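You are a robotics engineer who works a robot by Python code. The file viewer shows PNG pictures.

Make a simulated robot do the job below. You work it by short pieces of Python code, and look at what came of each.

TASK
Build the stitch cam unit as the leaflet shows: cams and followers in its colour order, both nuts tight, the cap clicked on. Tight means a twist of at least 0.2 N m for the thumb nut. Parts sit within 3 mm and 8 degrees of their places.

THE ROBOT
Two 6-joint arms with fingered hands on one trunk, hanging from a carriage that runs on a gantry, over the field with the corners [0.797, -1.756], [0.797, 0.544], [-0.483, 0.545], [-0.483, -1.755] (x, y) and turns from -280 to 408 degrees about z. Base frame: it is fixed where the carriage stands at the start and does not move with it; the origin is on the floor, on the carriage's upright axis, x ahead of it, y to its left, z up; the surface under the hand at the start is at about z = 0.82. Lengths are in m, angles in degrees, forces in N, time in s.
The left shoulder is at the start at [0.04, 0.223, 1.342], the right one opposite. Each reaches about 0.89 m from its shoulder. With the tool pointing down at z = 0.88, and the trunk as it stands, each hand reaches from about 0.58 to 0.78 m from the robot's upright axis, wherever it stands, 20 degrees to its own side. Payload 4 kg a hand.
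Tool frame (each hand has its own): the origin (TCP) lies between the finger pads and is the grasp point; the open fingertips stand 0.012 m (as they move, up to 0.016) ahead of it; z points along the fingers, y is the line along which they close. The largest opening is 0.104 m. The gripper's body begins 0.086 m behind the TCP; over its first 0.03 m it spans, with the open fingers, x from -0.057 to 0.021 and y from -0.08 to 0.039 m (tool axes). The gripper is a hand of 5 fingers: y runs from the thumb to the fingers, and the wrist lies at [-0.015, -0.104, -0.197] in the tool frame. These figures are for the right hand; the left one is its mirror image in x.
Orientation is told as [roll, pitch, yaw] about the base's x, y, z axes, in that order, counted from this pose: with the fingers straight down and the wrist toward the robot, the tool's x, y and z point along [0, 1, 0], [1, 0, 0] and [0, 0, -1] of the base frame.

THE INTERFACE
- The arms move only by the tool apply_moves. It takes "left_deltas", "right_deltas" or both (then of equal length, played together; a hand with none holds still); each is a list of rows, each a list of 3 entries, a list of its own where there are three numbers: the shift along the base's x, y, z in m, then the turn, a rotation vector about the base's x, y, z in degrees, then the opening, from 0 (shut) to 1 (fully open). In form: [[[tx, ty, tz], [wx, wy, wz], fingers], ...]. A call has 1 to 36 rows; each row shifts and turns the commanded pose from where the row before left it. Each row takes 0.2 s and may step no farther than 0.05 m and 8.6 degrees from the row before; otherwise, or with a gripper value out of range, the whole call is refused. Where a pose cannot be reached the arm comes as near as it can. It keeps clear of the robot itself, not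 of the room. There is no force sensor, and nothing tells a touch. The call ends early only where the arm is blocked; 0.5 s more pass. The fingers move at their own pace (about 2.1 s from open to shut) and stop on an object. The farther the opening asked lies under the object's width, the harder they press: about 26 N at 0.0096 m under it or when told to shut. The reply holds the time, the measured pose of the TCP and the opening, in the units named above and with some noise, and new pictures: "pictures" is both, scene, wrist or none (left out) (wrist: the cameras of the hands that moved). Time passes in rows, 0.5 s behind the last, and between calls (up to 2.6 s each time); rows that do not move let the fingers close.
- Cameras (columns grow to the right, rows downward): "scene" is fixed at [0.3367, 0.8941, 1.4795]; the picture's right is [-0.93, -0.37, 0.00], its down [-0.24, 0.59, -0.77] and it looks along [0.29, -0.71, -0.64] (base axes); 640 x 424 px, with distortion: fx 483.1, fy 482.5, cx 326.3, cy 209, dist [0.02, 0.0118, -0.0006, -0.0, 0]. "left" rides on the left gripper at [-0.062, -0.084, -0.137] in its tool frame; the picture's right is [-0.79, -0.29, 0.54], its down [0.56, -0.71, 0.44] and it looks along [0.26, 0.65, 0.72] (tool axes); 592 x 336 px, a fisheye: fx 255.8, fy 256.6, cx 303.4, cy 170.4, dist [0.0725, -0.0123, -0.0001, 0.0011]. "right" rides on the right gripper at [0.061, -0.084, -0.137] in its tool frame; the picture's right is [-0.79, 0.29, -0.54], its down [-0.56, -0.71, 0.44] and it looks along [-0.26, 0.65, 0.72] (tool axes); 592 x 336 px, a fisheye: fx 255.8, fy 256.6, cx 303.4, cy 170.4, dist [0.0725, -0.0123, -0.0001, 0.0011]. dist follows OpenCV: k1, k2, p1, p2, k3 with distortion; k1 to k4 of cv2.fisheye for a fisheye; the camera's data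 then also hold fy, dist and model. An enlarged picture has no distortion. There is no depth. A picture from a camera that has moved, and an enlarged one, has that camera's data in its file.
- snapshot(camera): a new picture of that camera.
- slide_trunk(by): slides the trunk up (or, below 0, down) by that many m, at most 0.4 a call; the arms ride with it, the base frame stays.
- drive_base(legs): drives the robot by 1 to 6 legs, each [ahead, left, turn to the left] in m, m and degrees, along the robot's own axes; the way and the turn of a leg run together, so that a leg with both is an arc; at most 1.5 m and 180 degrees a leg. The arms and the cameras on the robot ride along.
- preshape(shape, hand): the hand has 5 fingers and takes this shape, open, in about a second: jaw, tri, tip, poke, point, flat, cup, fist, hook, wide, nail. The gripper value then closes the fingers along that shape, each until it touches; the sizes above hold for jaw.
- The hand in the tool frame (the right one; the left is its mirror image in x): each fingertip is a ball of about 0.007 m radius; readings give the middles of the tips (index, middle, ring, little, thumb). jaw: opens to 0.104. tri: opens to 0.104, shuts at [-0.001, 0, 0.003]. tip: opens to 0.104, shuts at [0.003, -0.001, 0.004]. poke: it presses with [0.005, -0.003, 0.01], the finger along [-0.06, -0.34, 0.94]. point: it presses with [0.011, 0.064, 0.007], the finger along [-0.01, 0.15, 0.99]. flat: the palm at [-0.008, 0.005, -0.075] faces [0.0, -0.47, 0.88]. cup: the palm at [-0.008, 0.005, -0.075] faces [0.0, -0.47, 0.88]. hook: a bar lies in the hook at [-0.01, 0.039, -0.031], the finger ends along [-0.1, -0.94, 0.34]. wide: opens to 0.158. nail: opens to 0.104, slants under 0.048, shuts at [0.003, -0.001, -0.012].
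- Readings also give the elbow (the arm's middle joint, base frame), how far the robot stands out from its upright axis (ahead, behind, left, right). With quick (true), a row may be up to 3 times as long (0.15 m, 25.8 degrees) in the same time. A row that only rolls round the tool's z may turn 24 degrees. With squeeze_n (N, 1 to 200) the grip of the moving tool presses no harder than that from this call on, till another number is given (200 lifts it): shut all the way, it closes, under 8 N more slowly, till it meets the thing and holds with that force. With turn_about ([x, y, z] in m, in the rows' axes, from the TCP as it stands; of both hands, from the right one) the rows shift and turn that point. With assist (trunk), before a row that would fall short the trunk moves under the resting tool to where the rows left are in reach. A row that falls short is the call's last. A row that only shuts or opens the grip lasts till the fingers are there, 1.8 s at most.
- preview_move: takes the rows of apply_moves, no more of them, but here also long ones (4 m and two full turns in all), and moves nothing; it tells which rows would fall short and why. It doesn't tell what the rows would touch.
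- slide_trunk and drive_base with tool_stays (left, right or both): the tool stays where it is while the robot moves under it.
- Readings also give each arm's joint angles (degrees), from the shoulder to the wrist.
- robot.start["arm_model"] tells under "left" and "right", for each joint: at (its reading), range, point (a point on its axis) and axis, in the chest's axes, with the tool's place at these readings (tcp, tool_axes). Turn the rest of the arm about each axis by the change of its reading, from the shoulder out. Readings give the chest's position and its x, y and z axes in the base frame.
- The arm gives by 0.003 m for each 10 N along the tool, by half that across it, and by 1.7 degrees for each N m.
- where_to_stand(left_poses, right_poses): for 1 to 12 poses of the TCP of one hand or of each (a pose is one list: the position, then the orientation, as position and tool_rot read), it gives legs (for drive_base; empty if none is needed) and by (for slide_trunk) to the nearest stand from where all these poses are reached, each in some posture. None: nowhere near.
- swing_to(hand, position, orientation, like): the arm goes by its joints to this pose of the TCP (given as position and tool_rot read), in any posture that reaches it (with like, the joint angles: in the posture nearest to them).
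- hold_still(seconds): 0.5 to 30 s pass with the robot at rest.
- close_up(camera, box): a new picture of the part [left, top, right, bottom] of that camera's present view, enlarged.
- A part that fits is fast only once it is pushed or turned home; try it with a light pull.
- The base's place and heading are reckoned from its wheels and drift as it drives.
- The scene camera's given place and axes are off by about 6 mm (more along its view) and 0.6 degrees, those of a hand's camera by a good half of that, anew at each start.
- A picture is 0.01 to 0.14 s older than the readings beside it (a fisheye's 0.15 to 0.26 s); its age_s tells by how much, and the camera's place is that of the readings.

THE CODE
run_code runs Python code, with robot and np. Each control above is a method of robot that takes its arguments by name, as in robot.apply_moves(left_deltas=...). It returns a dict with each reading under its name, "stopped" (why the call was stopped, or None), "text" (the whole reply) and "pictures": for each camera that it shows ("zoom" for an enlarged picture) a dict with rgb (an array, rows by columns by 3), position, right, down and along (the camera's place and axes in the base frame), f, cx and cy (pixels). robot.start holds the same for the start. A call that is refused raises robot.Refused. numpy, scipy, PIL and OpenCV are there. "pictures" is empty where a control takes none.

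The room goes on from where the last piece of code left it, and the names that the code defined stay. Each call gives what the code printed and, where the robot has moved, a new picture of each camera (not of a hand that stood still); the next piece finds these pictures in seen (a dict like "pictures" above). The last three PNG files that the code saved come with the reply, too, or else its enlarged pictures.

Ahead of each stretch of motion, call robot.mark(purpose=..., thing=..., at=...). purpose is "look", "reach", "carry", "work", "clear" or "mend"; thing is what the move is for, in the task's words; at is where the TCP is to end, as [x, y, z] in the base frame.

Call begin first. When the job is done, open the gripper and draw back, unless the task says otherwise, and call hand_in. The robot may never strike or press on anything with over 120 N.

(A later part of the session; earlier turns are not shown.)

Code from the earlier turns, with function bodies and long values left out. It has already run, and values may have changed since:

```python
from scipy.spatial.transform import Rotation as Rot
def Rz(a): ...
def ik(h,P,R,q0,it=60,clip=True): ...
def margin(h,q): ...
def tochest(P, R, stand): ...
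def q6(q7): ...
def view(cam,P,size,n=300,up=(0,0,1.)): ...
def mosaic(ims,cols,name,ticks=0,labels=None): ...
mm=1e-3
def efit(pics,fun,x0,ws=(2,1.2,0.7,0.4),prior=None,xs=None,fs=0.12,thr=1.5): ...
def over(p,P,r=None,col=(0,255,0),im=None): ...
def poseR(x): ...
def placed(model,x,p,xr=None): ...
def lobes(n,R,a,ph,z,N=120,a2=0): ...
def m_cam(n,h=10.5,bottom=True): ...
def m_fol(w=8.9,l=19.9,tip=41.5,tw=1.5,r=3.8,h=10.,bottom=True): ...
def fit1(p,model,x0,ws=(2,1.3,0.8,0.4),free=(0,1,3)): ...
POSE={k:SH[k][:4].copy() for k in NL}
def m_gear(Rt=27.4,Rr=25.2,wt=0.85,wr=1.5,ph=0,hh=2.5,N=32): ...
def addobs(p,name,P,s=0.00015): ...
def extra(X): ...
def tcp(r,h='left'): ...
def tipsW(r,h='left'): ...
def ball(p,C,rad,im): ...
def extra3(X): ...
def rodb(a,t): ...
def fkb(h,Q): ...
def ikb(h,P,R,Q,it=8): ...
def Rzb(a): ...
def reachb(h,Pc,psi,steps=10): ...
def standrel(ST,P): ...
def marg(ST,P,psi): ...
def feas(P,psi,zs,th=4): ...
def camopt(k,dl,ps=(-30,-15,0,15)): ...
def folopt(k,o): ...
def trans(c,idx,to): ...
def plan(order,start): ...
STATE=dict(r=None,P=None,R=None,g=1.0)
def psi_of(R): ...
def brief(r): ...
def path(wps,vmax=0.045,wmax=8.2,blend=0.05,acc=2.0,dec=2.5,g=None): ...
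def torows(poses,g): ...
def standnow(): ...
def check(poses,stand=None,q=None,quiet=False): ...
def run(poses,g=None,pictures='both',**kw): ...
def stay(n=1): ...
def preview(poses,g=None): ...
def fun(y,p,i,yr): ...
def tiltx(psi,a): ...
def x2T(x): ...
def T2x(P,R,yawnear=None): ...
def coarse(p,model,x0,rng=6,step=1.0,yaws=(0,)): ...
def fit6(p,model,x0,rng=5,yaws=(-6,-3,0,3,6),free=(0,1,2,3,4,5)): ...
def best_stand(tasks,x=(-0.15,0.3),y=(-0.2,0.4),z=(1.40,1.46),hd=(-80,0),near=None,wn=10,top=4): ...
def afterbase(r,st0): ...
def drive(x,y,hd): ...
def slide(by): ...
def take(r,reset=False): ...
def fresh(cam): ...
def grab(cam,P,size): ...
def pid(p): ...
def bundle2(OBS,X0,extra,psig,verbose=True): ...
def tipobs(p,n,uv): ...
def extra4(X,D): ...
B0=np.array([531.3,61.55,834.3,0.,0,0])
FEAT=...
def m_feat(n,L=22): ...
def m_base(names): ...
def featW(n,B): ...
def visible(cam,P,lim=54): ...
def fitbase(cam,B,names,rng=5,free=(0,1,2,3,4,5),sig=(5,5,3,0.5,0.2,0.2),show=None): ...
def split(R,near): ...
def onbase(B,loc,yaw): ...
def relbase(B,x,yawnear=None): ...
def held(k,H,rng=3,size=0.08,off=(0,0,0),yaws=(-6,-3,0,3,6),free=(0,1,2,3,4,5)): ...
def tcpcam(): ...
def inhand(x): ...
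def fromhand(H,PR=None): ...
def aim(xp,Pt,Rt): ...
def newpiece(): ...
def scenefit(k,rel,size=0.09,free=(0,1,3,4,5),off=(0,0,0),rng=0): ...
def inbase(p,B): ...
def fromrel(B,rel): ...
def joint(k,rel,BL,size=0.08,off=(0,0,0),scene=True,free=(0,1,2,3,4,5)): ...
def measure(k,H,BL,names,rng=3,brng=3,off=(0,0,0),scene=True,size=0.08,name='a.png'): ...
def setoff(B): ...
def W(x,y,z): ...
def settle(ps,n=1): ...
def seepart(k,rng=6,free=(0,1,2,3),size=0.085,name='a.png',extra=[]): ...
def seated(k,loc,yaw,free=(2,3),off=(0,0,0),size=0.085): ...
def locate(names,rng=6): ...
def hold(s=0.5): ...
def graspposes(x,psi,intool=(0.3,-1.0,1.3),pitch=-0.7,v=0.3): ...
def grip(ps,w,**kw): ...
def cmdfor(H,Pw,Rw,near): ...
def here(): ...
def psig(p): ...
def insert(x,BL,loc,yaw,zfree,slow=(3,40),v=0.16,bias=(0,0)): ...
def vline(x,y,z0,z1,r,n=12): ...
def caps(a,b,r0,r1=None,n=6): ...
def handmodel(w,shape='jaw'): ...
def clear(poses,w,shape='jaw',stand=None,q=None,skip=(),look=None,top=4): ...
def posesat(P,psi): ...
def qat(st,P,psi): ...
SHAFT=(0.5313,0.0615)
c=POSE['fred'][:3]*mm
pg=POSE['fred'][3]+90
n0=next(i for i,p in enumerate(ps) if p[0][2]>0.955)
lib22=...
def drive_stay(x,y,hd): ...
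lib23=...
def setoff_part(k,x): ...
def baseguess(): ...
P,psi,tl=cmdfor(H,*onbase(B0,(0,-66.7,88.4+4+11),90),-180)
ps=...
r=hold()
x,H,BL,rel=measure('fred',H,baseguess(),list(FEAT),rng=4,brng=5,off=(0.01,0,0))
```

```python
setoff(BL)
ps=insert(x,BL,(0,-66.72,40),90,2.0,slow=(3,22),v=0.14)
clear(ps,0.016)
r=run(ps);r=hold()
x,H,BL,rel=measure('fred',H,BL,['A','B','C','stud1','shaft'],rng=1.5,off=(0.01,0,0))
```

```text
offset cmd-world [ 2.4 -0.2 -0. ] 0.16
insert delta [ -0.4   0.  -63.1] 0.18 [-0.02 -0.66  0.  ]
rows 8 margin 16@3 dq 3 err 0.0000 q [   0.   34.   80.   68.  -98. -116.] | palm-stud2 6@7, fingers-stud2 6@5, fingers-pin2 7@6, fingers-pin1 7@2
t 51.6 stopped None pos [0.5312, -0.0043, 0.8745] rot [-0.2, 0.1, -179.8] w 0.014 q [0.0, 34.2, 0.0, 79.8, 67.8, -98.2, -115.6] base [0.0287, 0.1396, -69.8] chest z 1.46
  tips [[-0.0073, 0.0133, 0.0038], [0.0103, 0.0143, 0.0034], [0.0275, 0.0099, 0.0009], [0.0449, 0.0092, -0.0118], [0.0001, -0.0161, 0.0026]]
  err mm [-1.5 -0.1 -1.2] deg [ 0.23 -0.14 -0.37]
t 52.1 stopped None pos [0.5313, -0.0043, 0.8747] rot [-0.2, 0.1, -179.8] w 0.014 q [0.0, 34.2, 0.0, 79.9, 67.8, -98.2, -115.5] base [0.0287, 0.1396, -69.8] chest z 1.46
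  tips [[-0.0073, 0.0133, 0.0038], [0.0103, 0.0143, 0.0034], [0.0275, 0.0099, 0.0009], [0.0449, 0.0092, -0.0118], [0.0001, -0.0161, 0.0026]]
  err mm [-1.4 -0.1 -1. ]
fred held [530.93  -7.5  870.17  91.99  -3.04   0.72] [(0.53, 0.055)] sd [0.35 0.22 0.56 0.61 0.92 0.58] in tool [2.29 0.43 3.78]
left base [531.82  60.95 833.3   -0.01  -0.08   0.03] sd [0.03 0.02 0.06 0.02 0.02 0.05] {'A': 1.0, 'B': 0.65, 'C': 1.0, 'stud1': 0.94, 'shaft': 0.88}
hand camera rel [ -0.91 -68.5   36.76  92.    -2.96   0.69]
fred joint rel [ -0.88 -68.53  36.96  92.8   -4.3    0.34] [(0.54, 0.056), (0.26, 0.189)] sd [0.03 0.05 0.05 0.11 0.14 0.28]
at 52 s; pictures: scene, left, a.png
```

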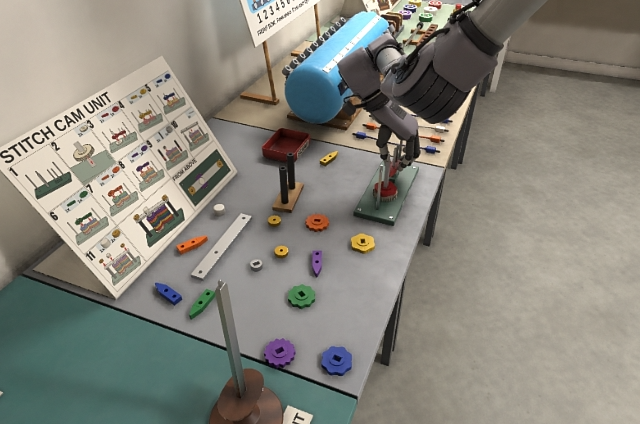

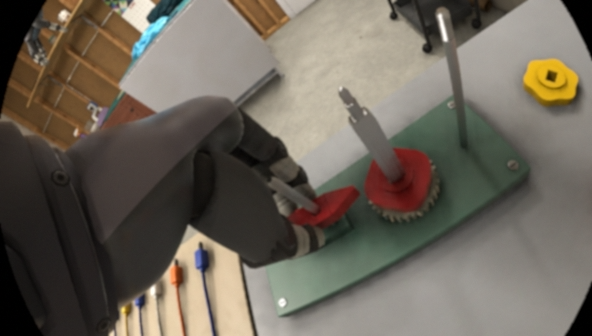

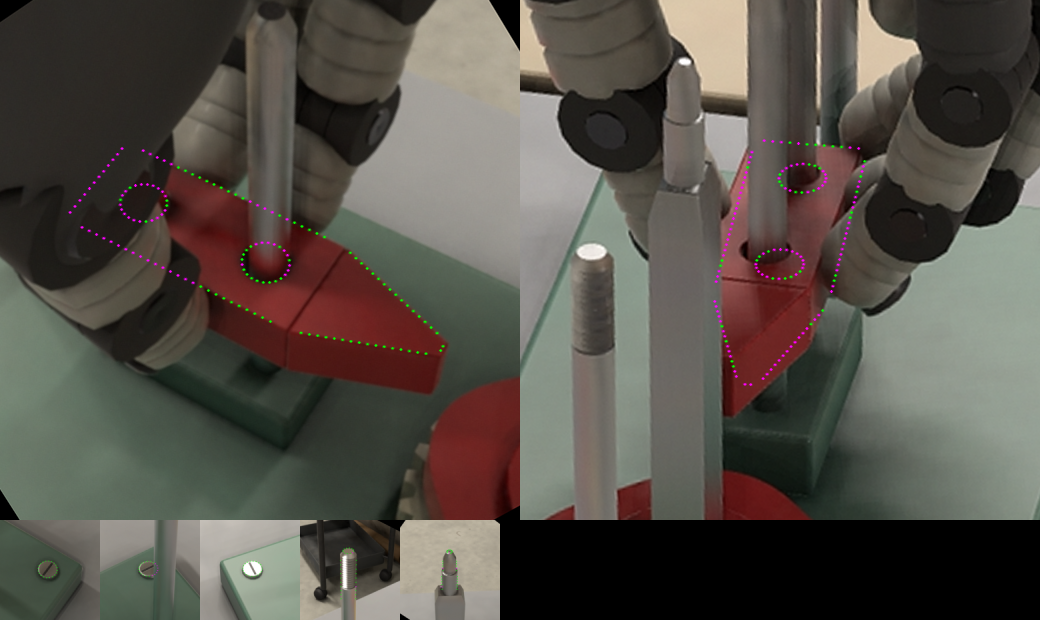

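```python
st=standnow();c=POSE['yellow'][:3]*mm
for P,psi,w in (([c[0],c[1],0.8325],-155,0.066),([c[0],c[1],0.9],-155,0.066),([*SHAFT,0.965],-180,0.045),([*SHAFT,0.87],-180,0.045),([c[0],c[1],0.8325],25,0.066),([*SHAFT,0.965],0,0.045),([*SHAFT,0.87],0,0.045),([*SHAFT,0.87],-10,0.045)):
    print(psi,end=' ');clear(posesat(W(*P),psi),w,q=qat(st,P,psi),look=np.array(P),top=3)
```

```text
-155 rows 1 margin 31@0 dq 0 err 0.0000 q [-35.  48.  56. -70.  67.  32.] | fingers-stud1 32@0, palm-stud1 38@0, fingers-shaft 82@0 | sight arm 123, barrel 79, cam 78
-155 rows 1 margin 12@0 dq 0 err 0.0000 q [-54.  62.  73. -52.  56.  35.] | fingers-stud1 33@0, palm-stud1 51@0, fingers-shaft 83@0 | sight arm 141, barrel 83, cam 83
-180 rows 1 margin -23@0 dq 0 err 0.0000 q [ -80.  132.   88. -170.  -43.  195.] | thumb-shaft 25@0, fingers-shaft 26@0, fingers-stud1 49@0 | sight arm 169, barrel 101, cam 129
-180 rows 1 margin 23@0 dq 0 err 0.0000 q [ -11.   41.   85.   76.  -92. -118.] | palm-shaft 3@0, thumb-shaft 17@0, fingers-shaft 19@0 | sight arm 70, barrel 97, cam 122
25 rows 1 margin 22@0 dq 0 err 0.0000 q [-44.  22.  97. -21. -65. 121.] | cam-stud1 46@0, barrel-stud1 69@0, cam-shaft 70@0 | sight arm 128, barrel 72, cam 140
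0 rows 1 margin 23@0 dq 0 err 0.0000 q [-35.  23. 121. -18. -81.  87.] | thumb-shaft 25@0, fingers-shaft 26@0, fingers-stud1 37@0 | sight arm 60, barrel 74, cam 141
0 rows 1 margin 36@0 dq 0 err 0.0000 q [-30.  16. 101. -25. -65.  88.] | palm-shaft 3@0, palm-stud1 5@0, thumb-shaft 17@0 | sight arm 107, barrel 68, cam 136
-10 rows 1 margin 33@0 dq 0 err 0.0000 q [-33.  18. 102. -24. -58.  82.] | palm-shaft 3@0, palm-stud1 9@0, thumb-shaft 17@0 | sight arm 96, barrel 60, cam 129
at 52 s; pictures: none, as the robot has not moved
```

```python
c=POSE['yellow'][:3]*mm;pg=POSE['yellow'][3]-90+STATE['dyaw']
ps=path([([*STATE['P'][:2],0.972],STATE['psi'],0.8,here()),(W(0.545,0.04,0.975),-100,1,tiltx(-100,-0.7)),(W(c[0]+0.005,c[1]-0.02,0.972),pg-8,1,tiltx(pg,-0.7)),(W(c[0],c[1],0.93),pg,1,tiltx(pg,-0.7)),(W(c[0],c[1],0.858),pg,0.7,tiltx(pg,-0.7))],blend=[0.008,0.04,0.02,0.02])
clear(ps[:6],0.036);clear(ps[5:],0.066,q=qat(standnow(),ps[5][0],ps[5][2]));preview(ps)
```

```text
rows 6 margin 16@1 dq 10 err 0.0000 q [-19.  60. 103.  95. -73. -88.] | palm-stud2 14@0, thumb-pin1 16@0, fingers-stud2 16@0, fingers-pin2 16@1
rows 27 margin -207@26 dq 97 err 0.1112 q [-117.  132.  109.  371.  -62. -133.] | thumb-stud1 17@11, fingers-stud2 27@2, fingers-shaft 27@12, thumb-shaft 30@6
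left hand would fall short: row 12, 13, 14, 15, 16, 17, 18, 19, 20, 21, 22, 23, 24, 25, 26, 27, 28, 29, 30, 31, 32 (row 12: joint 4 at its end (1 is at the shoulder); short by 0.007 m and 8.0 degrees; another posture of the arm reaches the last pose; with assist the robot looks for a place from which the rows are in reach)
left fingertips at the last pose, as now bent (base frame): [[0.545, 0.221, 0.855], [0.538, 0.237, 0.856], [0.528, 0.25, 0.857], [0.52, 0.267, 0.87], [0.516, 0.215, 0.855]]
at 52 s; pictures: scene
```

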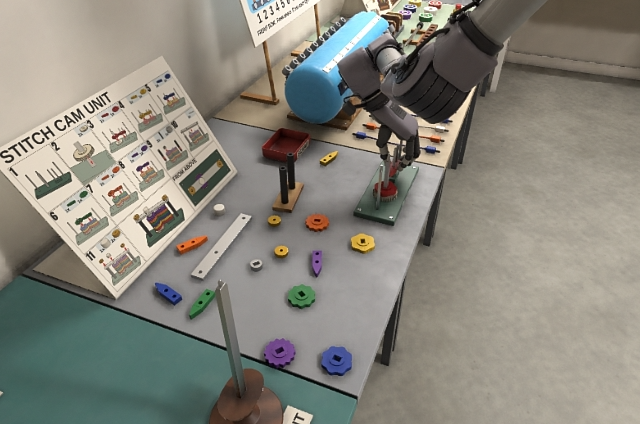

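```python
lib24=r'''
def quality(poses,stand=None,q=None):
    st=standnow() if stand is None else np.array(stand);q=q6(STATE['r']['left_joint angles']) if q is None else q;m=99;dq=0
    for p,R,_ in poses:
        q2,e=ik('left',*tochest(p,R,st),q,it=8,clip=False)
        if e>1e-3: return -99,99
        dq=max(dq,np.abs(q2-q).max());q=q2;m=min(m,margin('left',q),abs(q[4])-10,q[2]-20)
        if m<-10: return m,99
    return m,dq
def search_via(make,lo,hi,n=120,seed=0,good=14):
    rs=np.random.RandomState(seed);best=(-1e9,None);lo=np.array(lo,float);hi=np.array(hi,float)
    for i in range(n):
        v=rs.uniform(lo,hi) if i<n//2 or best[1] is None else np.clip(best[1]+rs.randn(len(lo))*(hi-lo)*0.15,lo,hi)
        ps=make(v);m,dq=quality(ps);L=sum(np.linalg.norm(a[0]-b[0]) for a,b in zip(ps,ps[1:]))
        s=min(m,good)-0.3*max(0,dq-15)-0.4*len(ps)-25*L
        if s>best[0]: best=(s,v,m,dq,len(ps),L)
    print('via',np.round(best[1],3),'margin %.0f dq %.0f rows %d length %.2f'%best[2:]);return make(best[1])
'''
exec(lib24)
def make(v): return path([([*STATE['P'][:2],0.968],STATE['psi'],0.8,here()),(W(v[0],v[1],0.97),v[2],1,tiltx(v[2],-0.7)),(W(v[3],v[4],0.968),v[5],1,tiltx(v[5],-0.7)),(W(c[0],c[1],0.90),pg,1,tiltx(pg,-0.7)),(W(c[0],c[1],0.858),pg,0.7,tiltx(pg,-0.7))],blend=[0.008,0.04,0.03,0.02])
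ps=search_via(make,[0.50,-0.05,-130,0.52,0.17,-10],[0.64,0.08,-50,0.6,0.22,25])
clear(ps[:6],0.036);clear(ps,0.066);preview(ps)
```

```text
via [  0.515  -0.025 -61.656   0.525   0.17   22.625] margin 13 dq 16 rows 32 length 0.41
rows 6 margin 16@1 dq 9 err 0.0000 q [-15.  55. 103.  91. -76. -85.] | palm-stud2 14@0, thumb-pin1 16@0, fingers-stud2 16@0, fingers-pin2 16@1
rows 32 margin 13@28 dq 16 err 0.0000 q [-47.  24. 102. -20. -69. 121.] | fingers-stud2 13@17, palm-stud2 14@0, fingers-shaft 24@22, fingers-stud1 28@24
every row is in reach
left fingertips at the last pose, as now bent (base frame): [[0.544, 0.221, 0.855], [0.538, 0.237, 0.855], [0.527, 0.25, 0.857], [0.52, 0.267, 0.87], [0.515, 0.215, 0.855]]
at 52 s; pictures: scene
```

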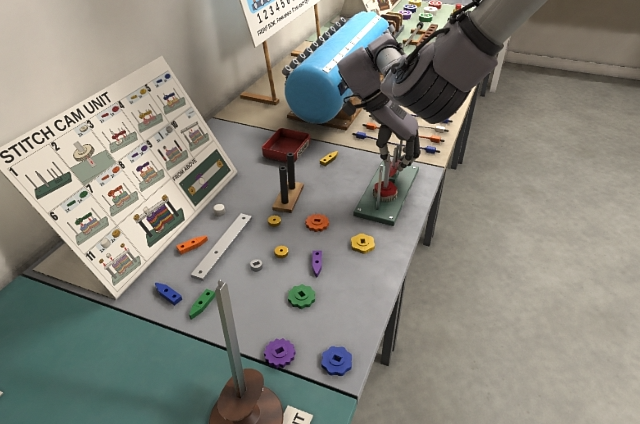

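```python
robot.mark(purpose='clear',thing='red follower',at=[0.531,-0.005,0.968])
r=run(stay(1),0.036/0.104,pictures='none')
robot.mark(purpose='reach',thing='yellow cam',at=[c[0],c[1],0.833])
r=run(ps,[0.036/0.104]*4+[0.066/0.104]*(len(ps)-4));r=hold()
x=seepart('yellow',extra=[seated('fred',(0,-66.7,22),90,free=(0,1,2,3),off=(0,0.02,0),size=0.1)])
```

```text
t 53.5 stopped None pos [0.5314, -0.0042, 0.8747] rot [-0.2, 0.1, -179.8] w 0.036 q [0.0, 34.2, 0.0, 79.9, 67.8, -98.2, -115.5] base [0.0287, 0.1396, -69.8] chest z 1.46
  tips [[-0.0078, 0.0248, 0.0042], [0.0098, 0.0253, 0.0035], [0.0276, 0.0257, 0.0015], [0.0479, 0.0249, -0.0117], [-0.0003, -0.0258, 0.0023]]
  err mm [-1.3 -0.  -1. ] deg [ 0.23 -0.14 -0.37]
t 60.3 stopped None pos [0.5299, 0.2232, 0.8592] rot [0.0, -0.6, 25.0] w 0.0645 q [-47.8, 23.8, 0.0, 102.7, -20.7, -68.3, 121.4] base [0.0287, 0.1396, -69.8] chest z 1.46
  tips [[-0.0088, 0.0393, 0.0037], [0.0096, 0.0395, 0.0041], [0.029, 0.04, 0.0005], [0.052, 0.0394, -0.0116], [0.0015, -0.0403, 0.0029]]
  err mm [-1.8  1.8  1.2] deg [-0.04  0.09 -0.17]
t 60.8 stopped None pos [0.5298, 0.2232, 0.8594] rot [0.0, -0.6, 25.0] w 0.0645 q [-47.8, 23.8, 0.0, 102.8, -20.7, -68.4, 121.4] base [0.0287, 0.1396, -69.8] chest z 1.46
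  tips [[-0.0088, 0.0393, 0.0037], [0.0096, 0.0395, 0.0041], [0.029, 0.04, 0.0005], [0.052, 0.0394, -0.0116], [0.0015, -0.0403, 0.0029]]
  err mm [-1.9  1.8  1.4]
fred seated [  1.55 -70.52  18.42  90.64   0.     0.  ] [(0.18, 0.181)]
yellow [528.47 221.89 830.89 115.28   0.     0.  ] vs plan [-0.01 -0.84 -0.3   0.26] [(0.96, 0.049)] sd [0.03 0.05 0.08 0.11] in tool [-0.77 -0.65 27.12]
at 61 s; pictures: scene, left, a.png
```

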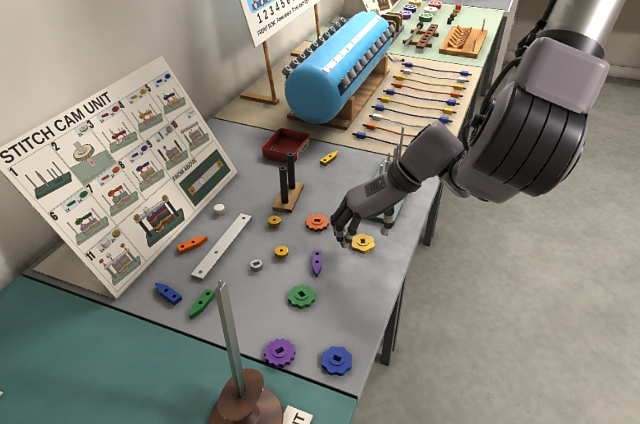

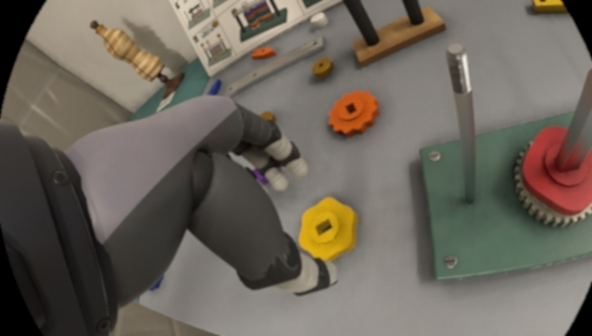

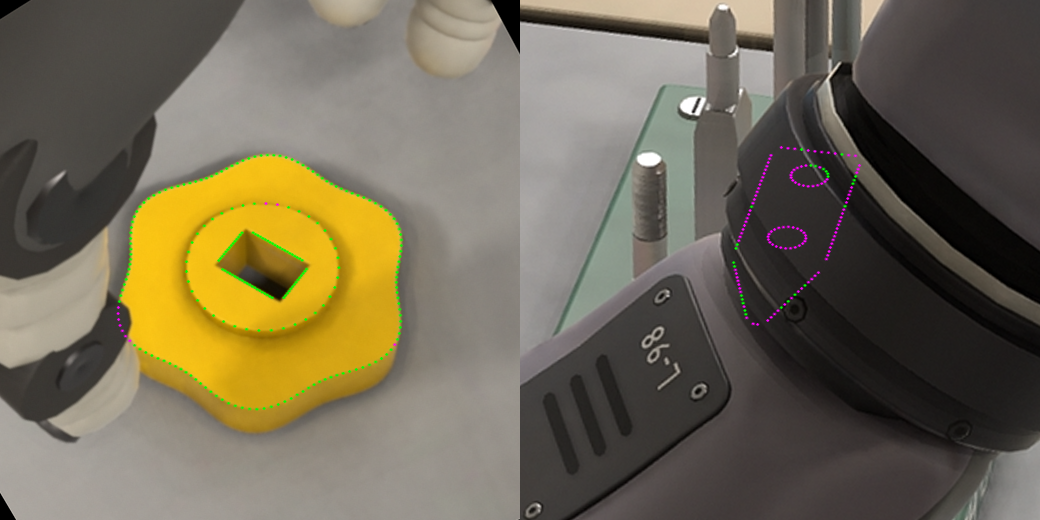

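```python
lib25=r'''
def carry(H,loc,yaw,near,lo,hi,w,zc=0.968,n=60,shape='jaw',lift=0.04):
    opts=[cmdfor(H,*onbase(B0,loc,yaw+a),near) for a in ((0,180) if np.linalg.norm(loc[:2])<1 else (0,))]
    P,psi,tl=min(opts,key=lambda o:abs(o[1]-near));print('to',P,round(psi,1))
    def make(v): return path([([*STATE['P'][:2],STATE['P'][2]+lift],STATE['psi'],0.45,here()),([v[0],v[1],zc],v[2],1,tiltx(v[2],-0.7)),([P[0],P[1],max(zc,P[2]+0.008)],psi,0.9,tl),(P,psi,0.3,tl)],blend=[0.02,0.05,0.012])
    ps=search_via(make,lo,hi,n);clear(ps,w,shape,look=P);return ps
'''
exec(lib25)
setoff_part('yellow',x)
ps,H=graspposes(x,x[3]-90)
r=grip(ps,0.039)
H=(np.array([0.3,-1.0,1.5])*mm,H[1])
ps=carry(H,(0,0,108+4+11),90,0,[0.525,0.17,5],[0.56,0.21,25],0.044)
robot.mark(purpose='carry',thing='yellow cam',at=[0.531,0.0615,0.871])
r=run(ps);r=hold()
x,H,BL,rel=measure('yellow',H,baseguess(),list(FEAT),rng=4,brng=5)
mosaic([seated('fred',(0,-66.7,22),90,free=(0,1,2,3),off=(0,0.02,0),size=0.1),view('left',featW('pin1',BL)*[1,1,0]+[0,0.01,0.855],0.1,520)],2,'b.png')
```

```text
offset [ 2.4 -1.1 -0.3] 0.4
grasp delta [  1.   -0.7 -25.8] 0.2
t 63.1 stopped None pos [0.531, 0.2214, 0.8323] rot [0.0, -0.6, 25.0] w 0.042 q [-44.4, 21.4, 0.0, 96.3, -22.7, -64.6, 121.0] base [0.0287, 0.1396, -69.8] chest z 1.46
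  tips [[-0.0079, 0.0291, 0.0036], [0.0096, 0.0284, 0.0045], [0.0281, 0.024, 0.0016], [0.0483, 0.0244, -0.0129], [0.0015, -0.0277, 0.0029]]
  err mm [-1.7  0.7  0.1] deg [-0.06  0.19 -0.41]
to [0.5347 0.0602 0.9585] 0.4
via [ 0.533  0.17  25.   ] margin 16 dq 11 rows 10 length 0.25
rows 10 margin 16@3 dq 11 err 0.0000 q [-34.  22. 119. -20. -79.  87.] | thumb-shaft 20@9, fingers-shaft 23@9, fingers-stud1 25@6, thumb-stud1 26@5 | sight arm 69, barrel 75, cam 142
t 65.6 stopped None pos [0.5338, 0.0599, 0.9582] rot [-0.4, -0.6, 0.1] w 0.0421 q [-34.7, 22.3, 0.0, 119.8, -19.5, -78.9, 87.1] base [0.0287, 0.1396, -69.8] chest z 1.46
  tips [[-0.0086, 0.0279, 0.0038], [0.0105, 0.0275, 0.004], [0.0274, 0.0216, 0.0003], [0.0479, 0.0221, -0.0124], [0.0003, -0.0303, 0.0027]]
  err mm [-0.9 -0.3 -0.3] deg [-0.4  0.1 -0.3]
t 66.1 stopped None pos [0.5337, 0.0601, 0.9578] rot [-0.6, -0.6, 0.2] w 0.0421 q [-34.8, 22.3, 0.0, 119.8, -19.6, -78.6, 87.3] base [0.0287, 0.1396, -69.8] chest z 1.46
  tips [[-0.0086, 0.0279, 0.0038], [0.0105, 0.0275, 0.004], [0.0274, 0.0216, 0.0003], [0.0479, 0.0221, -0.0124], [0.0003, -0.0303, 0.0027]]
  err mm [-1.  -0.1 -0.7]
yellow held [533.98  61.47 955.89  89.4   -1.28  -1.04] [(0.75, 0.043)] sd [0.12 0.07 0.17 0.15 0.14 0.14] in tool [1.28 0.42 2.01]
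left base [531.81  60.9  833.94  -0.05   0.14   0.07] sd [0.03 0.02 0.08 0.02 0.02 0.03] {'A': 0.0, 'B': 0.95, 'C': 0.25, 'D': 1.0, 'stud1': 0.03, 'shaft': 0.06, 'pin1': 0.78, 'pin2': 0.72, 'stud2': 1.0}
hand camera rel [  2.02   0.86 121.95  89.44  -1.41  -1.12]
yellow joint rel [  1.44   0.4  122.95  88.79  -1.28  -0.51] [(0.72, 0.101), (0.72, 0.095)] sd [0.02 0.02 0.02 0.15 0.06 0.07]
fred seated [  3.09 -79.77  13.28  89.57   0.     0.  ] [(0.63, 0.074)]
at 66 s; pictures: scene, left, a.png, b.png
```

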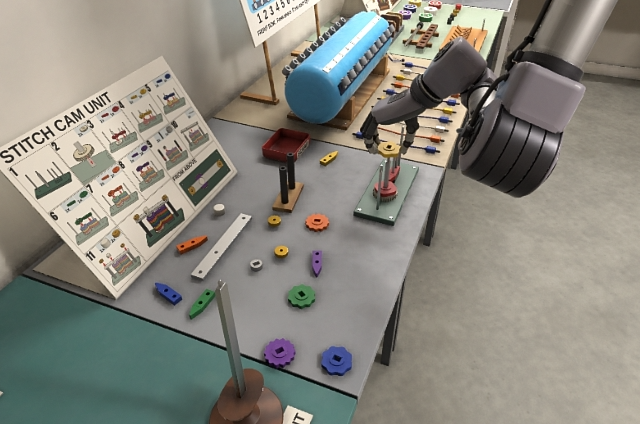

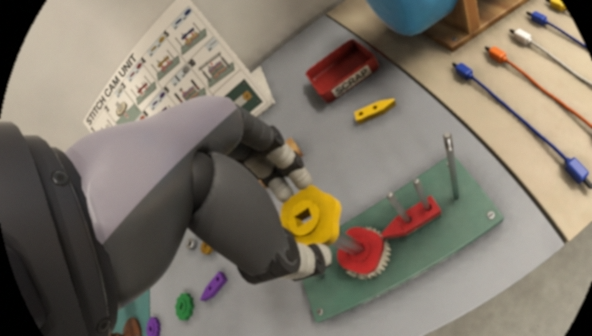

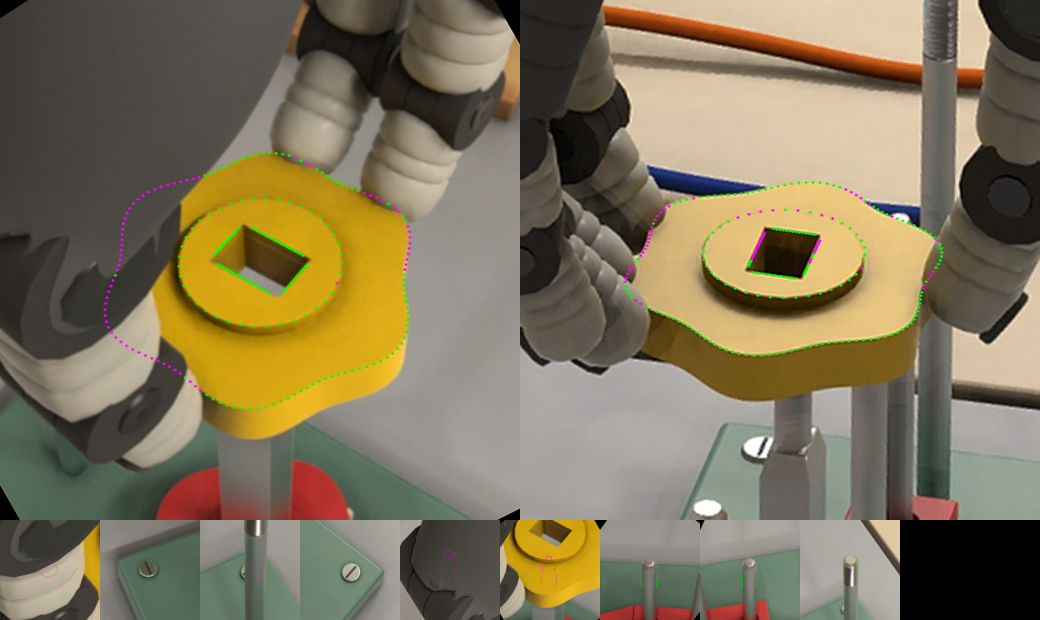

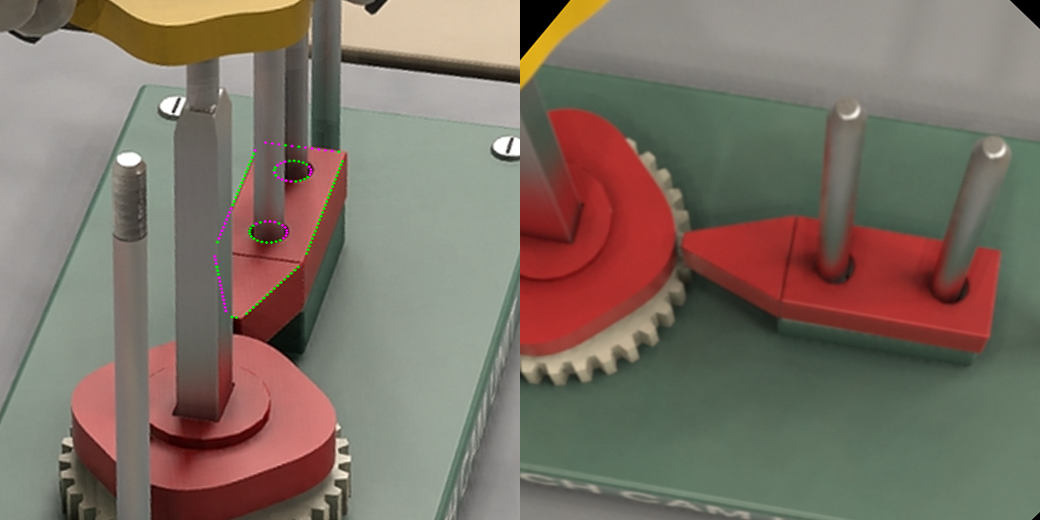

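```python
BL,i1=fitbase('left',BL,['B','D','pin1','pin2','stud2'],rng=0)
rel,ims=joint('yellow',rel,BL);x=fromrel(BL,rel);H=inhand(x)
_=joint('fred',np.array([0,-66.7,22,90,0,0.]),BL,off=(0.01,0,0),free=(0,1,2,3))
setoff(BL)
ps=insert(x,BL,(0,0,35.5),90,3.0,slow=(3,32),v=0.18)
clear(ps,0.044)
r=run(ps);r=hold()
x,H,BL,rel=measure('yellow',H,BL,['B','D','pin1','pin2','stud2'],rng=1.5)
```

```text
left base [531.8   60.89 833.94  -0.06   0.14   0.07] sd [0.03 0.02 0.08 0.02 0.02 0.04] {'B': 1.0, 'D': 1.0, 'pin1': 0.78, 'pin2': 0.75, 'stud2': 1.0}
yellow joint rel [  1.43   0.41 123.    88.9   -1.24  -0.45] [(0.7, 0.103), (0.72, 0.107)] sd [0.02 0.02 0.02 0.16 0.06 0.07]
fred joint rel [  0.23 -67.52  21.98  89.24   0.     0.  ] [(0.77, 0.064), (0.49, 0.146)] sd [0.02 0.03 0.04 0.05]
offset cmd-world [ 1.8 -1.   0.2] 0.28
insert delta [ -1.5  -0.2 -87.5] 1.09 [1.25 0.47 0.  ]
rows 9 margin 26@0 dq 3 err 0.0000 q [-29.  15. 101. -26. -67.  88.] | palm-shaft 4@8, palm-stud1 7@8, thumb-shaft 17@2, fingers-shaft 19@4
t 68.4 stopped None pos [0.5328, 0.0611, 0.8721] rot [0.9, 0.0, 1.1] w 0.041 q [-29.4, 14.9, 0.0, 101.6, -25.8, -66.8, 88.3] base [0.0287, 0.1396, -69.8] chest z 1.46
  tips [[-0.0086, 0.0279, 0.0038], [0.0105, 0.0275, 0.004], [0.0274, 0.0216, 0.0003], [0.0479, 0.0221, -0.0124], [-0.0014, -0.0297, 0.0034]]
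  err mm [-0.4  1.1  1.1] deg [-0.35  0.25 -0.38]
t 68.9 stopped None pos [0.5328, 0.0609, 0.8723] rot [0.8, 0.0, 1.1] w 0.0414 q [-29.4, 14.9, 0.0, 101.6, -25.8, -66.8, 88.3] base [0.0287, 0.1396, -69.8] chest z 1.46
  tips [[-0.0086, 0.0279, 0.0038], [0.0105, 0.0275, 0.004], [0.0274, 0.0216, 0.0003], [0.0479, 0.0221, -0.0124], [0.0005, -0.0296, 0.0025]]
  err mm [-0.4  0.9  1.3]
yellow held [530.83  60.79 868.97  90.65  -0.62  -0.84] [(0.53, 0.054)] sd [0.14 0.1  0.23 0.22 0.22 0.17] in tool [ 0.86 -0.46  1.45]
left base [531.03  60.25 833.31  -0.04   0.06   0.15] sd [0.04 0.02 0.06 0.02 0.02 0.05] {'B': 0.9, 'D': 1.0, 'pin1': 0.97, 'pin2': 0.72, 'stud2': 0.97}
hand camera rel [-0.29  0.57 35.66 90.69 -0.69 -0.99]
yellow joint rel [-0.28  0.55 35.71 90.4  -0.35 -1.37] [(0.48, 0.092), (0.62, 0.069)] sd [0.02 0.02 0.02 0.16 0.06 0.1 ]
at 69 s; pictures: scene, left, a.png
```

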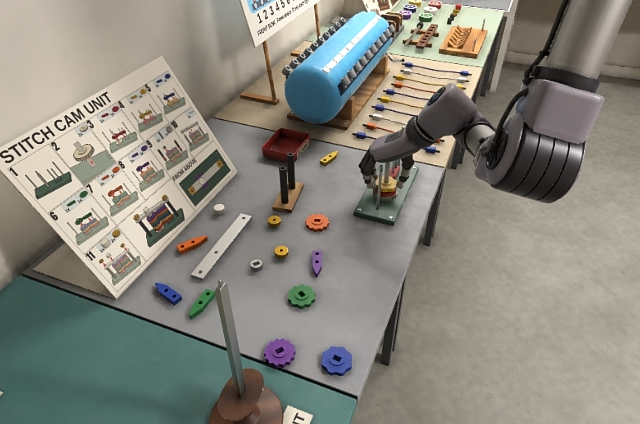

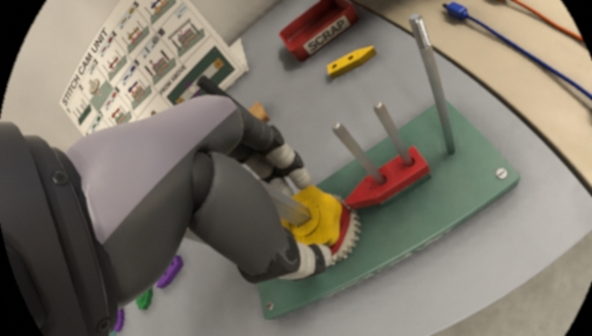

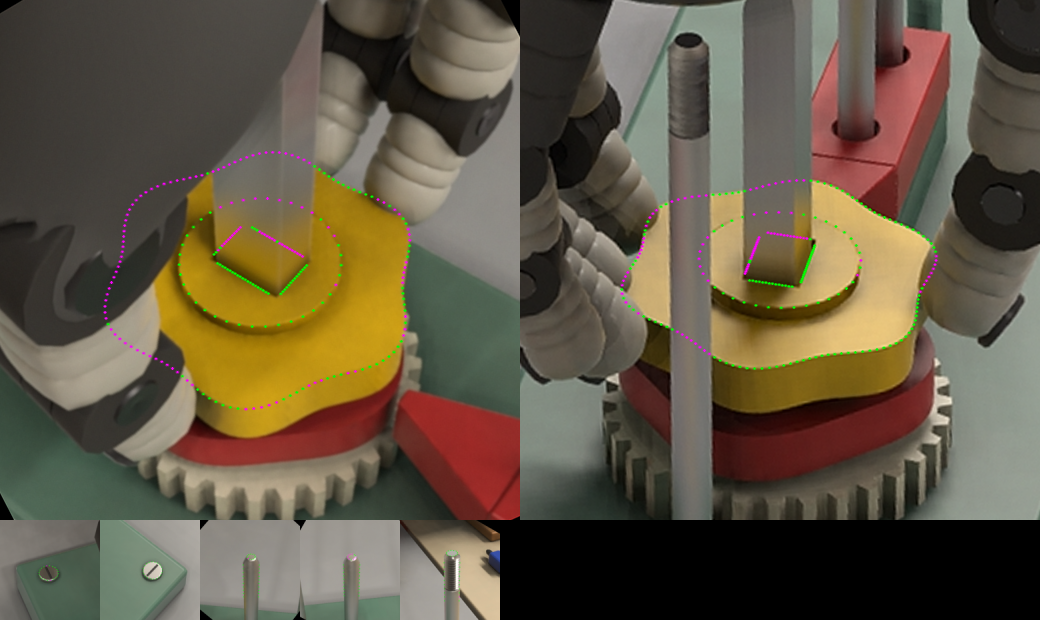

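```python
lib26=r'''
def fetchpath(k,pg,lo,hi,zup=0.966,zh=0.860,n=50,via2=None):
    c=POSE[k][:3]*mm;pg=pg+STATE['dyaw'];tl=tiltx(pg,-0.7)
    def make(v):
        w=[([*STATE['P'][:2],zup],STATE['psi'],0.8,here()),(W(v[0],v[1],zup+0.003),v[2],1,tiltx(v[2],-0.7))]
        if len(v)>3: w+=[(W(v[3],v[4],zup),v[5],1,tiltx(v[5],-0.7))]
        return path(w+[(W(c[0],c[1],zh+0.05),pg,1,tl),(W(c[0],c[1],zh),pg,0.7,tl)],blend=[0.01]+[0.04]*(len(w)-1)+[0.025])
    return search_via(make,lo,hi,n)
def release_go(ps,wrel,wnext,thing,nextk,nextthing,zsw=0.955):
    robot.mark(purpose='clear',thing=thing,at=[float(STATE['P'][0]),float(STATE['P'][1]),0.966])
    if wrel: run(stay(1),wrel/0.104,pictures='none')
    n0=next(i for i,p in enumerate(ps) if p[0][2]>zsw)+1
    robot.mark(purpose='reach',thing=nextthing,at=[float(POSE[nextk][0]*mm),float(POSE[nextk][1]*mm),0.833])
    return run(ps,[STATE['g']]*n0+[wnext/0.104]*(len(ps)-n0))
'''
exec(lib26)
setoff(BL)
ps=fetchpath('fyellow',POSE['fyellow'][3]+90,[0.62,-0.02,-16],[0.68,0.02,-8]);clear(ps,0.06);clear(ps[-4:],0.036)
r=release_go(ps,0.062,0.036,'yellow cam','fyellow','yellow follower');r=hold()
x=seepart('fyellow',extra=[seated('yellow',(0,0,33),90)])
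```

```text
offset cmd-world [ 1.7 -1.3 -0.4] 0.35
via [  0.62    0.02  -12.881] margin 25 dq 11 rows 11 length 0.33
rows 11 margin 25@3 dq 11 err 0.0000 q [ -5.  29.  71.  -6. -46.  65.] | palm-shaft 13@0, palm-stud1 15@0, thumb-shaft 20@3, fingers-stud1 24@0
rows 4 margin 52@3 dq 10 err 0.0000 q [ -5.  29.  71.  -6. -46.  65.] | fingers-tray 35@3, fingers-airship 57@1, palm-airship 67@3, cam-stud2 71@3
t 70.2 stopped None pos [0.5328, 0.061, 0.8724] rot [0.8, 0.0, 1.1] w 0.0622 q [-29.4, 14.9, 0.0, 101.6, -25.8, -66.8, 88.3] base [0.0287, 0.1396, -69.8] chest z 1.46
  tips [[-0.0091, 0.0383, 0.0043], [0.01, 0.0383, 0.0039], [0.0292, 0.0372, 0.0011], [0.0508, 0.0382, -0.0118], [-0.0003, -0.0394, 0.0024]]
  err mm [-0.4  1.   1.4] deg [-0.45  0.25 -0.38]
t 72.8 stopped None pos [0.7046, -0.0307, 0.8597] rot [-0.4, -0.7, -16.0] w 0.0371 q [-6.0, 29.0, 0.0, 72.5, -5.3, -46.2, 65.4] base [0.0287, 0.1396, -69.8] chest z 1.46
  tips [[-0.008, 0.0248, 0.0041], [0.0095, 0.0248, 0.0033], [0.0283, 0.0258, 0.0003], [0.0478, 0.0257, -0.0116], [-0.0003, -0.0263, 0.0032]]
  err mm [-2.7  0.8  0.1] deg [-0.38  0.11 -0.16]
t 73.3 stopped None pos [0.7043, -0.0309, 0.8597] rot [-0.4, -0.7, -15.9] w 0.0371 q [-6.0, 28.9, 0.0, 72.6, -5.4, -46.2, 65.5] base [0.0287, 0.1396, -69.8] chest z 1.46
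  tips [[-0.008, 0.0248, 0.0041], [0.0095, 0.0248, 0.0033], [0.0283, 0.0258, 0.0003], [0.0478, 0.0257, -0.0116], [-0.0003, -0.0263, 0.0032]]
  err mm [-3.   0.6  0.1]
yellow seated [ 0.    0.   32.91 89.7   0.    0.  ] [(0.74, 0.037)]
fyellow [ 704.9   -30.33  831.27 -106.05    0.      0.  ] vs plan [ 0.75 -0.07 -0.13  0.15] [(0.87, 0.042)] sd [0.13 0.04 0.2  0.05] in tool [ 0.27  0.43 28.95]
at 73 s; pictures: scene, left, a.png
```

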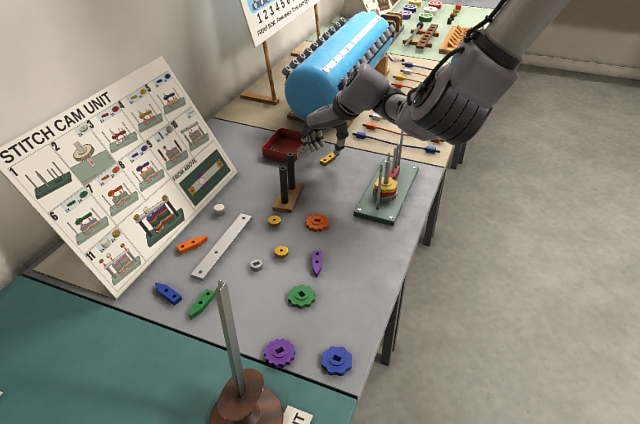

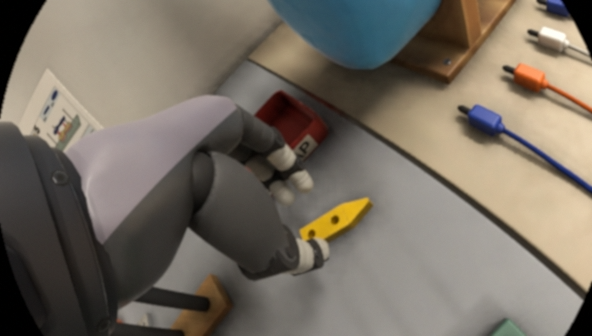

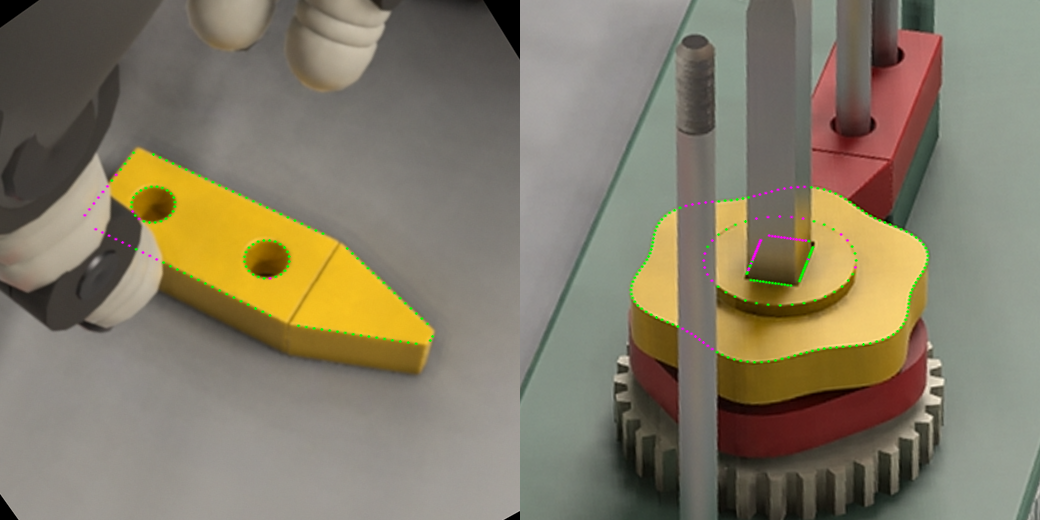

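```python
setoff_part('fyellow',x)
ps,H=graspposes(x,x[3]+90,intool=(1.5,-0.8,1.6))
r=grip(ps,0.0135)
H=(np.array([1.5,-1.3,1.6])*mm,H[1])
ps=carry(H,(0,-66.7,88.4+4+11),90,-180,[0.58,-0.035,-110],[0.67,0.0,-60],0.016,lift=0.03)
robot.mark(purpose='carry',thing='yellow follower',at=[0.531,-0.005,0.877])
r=run(ps);r=hold()
x,H,BL,rel=measure('fyellow',H,baseguess(),['A','B','C','stud1','shaft'],rng=4,brng=5,off=(0.01,0,0))
```

```text
offset [ 2.4 -1.4 -0.6] 0.23
grasp delta [  1.1  -1.7 -27.3] -0.1
t 76.1 stopped None pos [0.7055, -0.0324, 0.8313] rot [-0.1, -0.8, -16.3] w 0.0154 q [-2.7, 26.4, 0.0, 64.0, -8.6, -40.6, 65.5] base [0.0287, 0.1396, -69.8] chest z 1.46
  tips [[-0.0074, 0.0131, 0.0038], [0.0094, 0.0132, 0.0034], [0.0272, 0.0094, 0.0013], [0.0444, 0.009, -0.0122], [0.0005, -0.0152, 0.0023]]
  err mm [-2.9  0.9 -0.9] deg [-0.36  0.09 -0.33]
to [ 0.5325 -0.005   0.9388] -179.8
via [   0.58    -0.011 -110.   ] margin 16 dq 13 rows 25 length 0.26
rows 25 margin 16@24 dq 13 err 0.0000 q [  -4.   43.   92.   79.  -99. -106.] | fingers-stud2 9@24, thumb-pin1 13@24, fingers-pin1 13@24, fingers-pin2 17@24 | sight arm 28, barrel 100, cam 127
t 81.5 stopped None pos [0.5303, -0.005, 0.9387] rot [0.0, -0.7, -179.8] w 0.0122 q [-4.5, 42.8, 0.0, 93.0, 78.8, -99.1, -105.6] base [0.0287, 0.1396, -69.8] chest z 1.46
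  tips [[-0.0074, 0.0131, 0.0038], [0.0094, 0.0132, 0.0034], [0.0272, 0.0094, 0.0013], [0.0446, 0.008, -0.0115], [0.0005, -0.0176, 0.0036]]
  err mm [-2.2  0.  -0.1] deg [ 0.   -0.   -0.03]
t 82.0 stopped None pos [0.5305, -0.005, 0.9388] rot [-0.1, -0.7, -179.7] w 0.0122 q [-4.5, 42.8, 0.0, 93.0, 78.8, -99.0, -105.6] base [0.0287, 0.1396, -69.8] chest z 1.46
  tips [[-0.0074, 0.0131, 0.0038], [0.0094, 0.0132, 0.0034], [0.0272, 0.0094, 0.0013], [0.0446, 0.008, -0.0115], [0.0005, -0.0176, 0.0036]]
  err mm [-2.  0.  0.]
fyellow held [532.4   -8.02 935.06  92.51  -1.28   0.42] [(0.64, 0.054)] sd [0.44 0.31 0.72 0.61 0.84 0.71] in tool [ 2.26 -1.62  3.13]
left base [532.43  60.37 833.67   0.02  -0.05   0.03] sd [0.03 0.02 0.07 0.02 0.02 0.03] {'A': 1.0, 'B': 0.7, 'C': 0.95, 'stud1': 0.97, 'shaft': 0.85}
hand camera rel [ -0.11 -68.48 101.33  92.49  -1.23   0.39]
fyellow joint rel [  0.61 -68.   102.42  92.06  -0.34   0.48] [(0.66, 0.098), (0.68, 0.099)] sd [0.02 0.03 0.03 0.08 0.07 0.3 ]
at 82 s; pictures: scene, left, a.png
```

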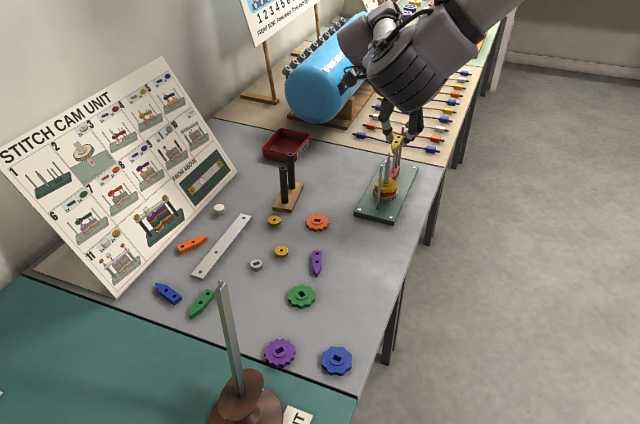

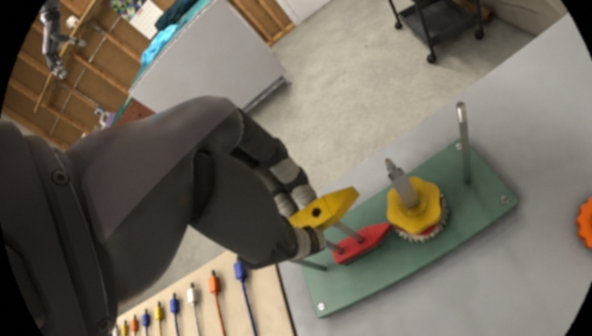

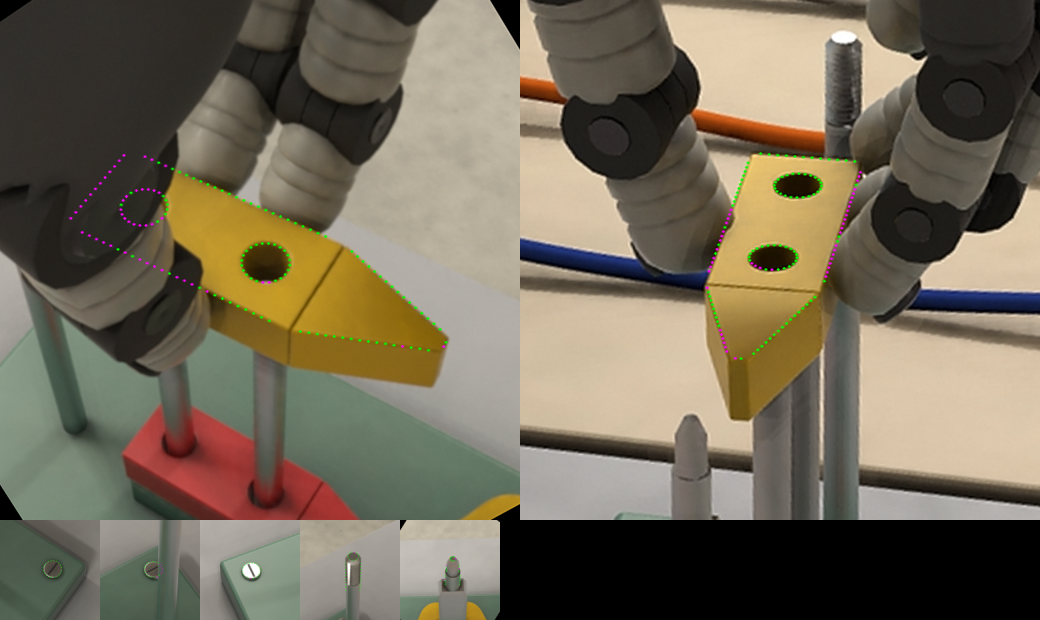

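```python
setoff(BL)
ps=insert(x,BL,(0,-66.72,39.5),90,1.5,slow=(3,22),v=0.14)
clear(ps,0.016)
r=run(ps);r=hold()
mosaic([view('left',fromrel(baseguess(),np.r_[0,-60,40,90,0,0])[:3]*mm,0.1,520),view('scene',[0.5313,0.0,0.874],0.1,520)],2,'a.png')
```

```text
offset cmd-world [ 2.9 -0.3 -0. ] -0.04
insert delta [ -0.6   1.3 -62.9] -2.05 [ 0.35 -0.49  0.  ]
rows 8 margin 14@2 dq 3 err 0.0000 q [   1.   34.   79.   67. -100. -117.] | thumb-pin1 6@2, palm-stud2 7@7, thumb-pin2 7@3, fingers-pin1 8@2
t 84.1 stopped None pos [0.5297, -0.0036, 0.8749] rot [-0.7, -0.2, 178.1] w 0.0121 q [0.5, 33.6, 0.0, 79.7, 66.5, -100.1, -116.9] base [0.0287, 0.1396, -69.8] chest z 1.46
  tips [[-0.0074, 0.0131, 0.0038], [0.0094, 0.0132, 0.0034], [0.0272, 0.0094, 0.0013], [0.0446, 0.008, -0.0115], [-0.0004, -0.0173, 0.0036]]
  err mm [-2.2  0.1 -0.9] deg [ 0.36 -0.03 -0.07]
t 84.6 stopped None pos [0.5297, -0.0036, 0.875] rot [-0.7, -0.1, 178.1] w 0.0121 q [0.5, 33.6, 0.0, 79.8, 66.5, -100.1, -116.8] base [0.0287, 0.1396, -69.8] chest z 1.46
  tips [[-0.0074, 0.0131, 0.0038], [0.0094, 0.0132, 0.0034], [0.0272, 0.0094, 0.0013], [0.0446, 0.008, -0.0115], [-0.0004, -0.0173, 0.0036]]
  err mm [-2.2  0.1 -0.8]
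at 85 s; pictures: scene, left, a.png
```

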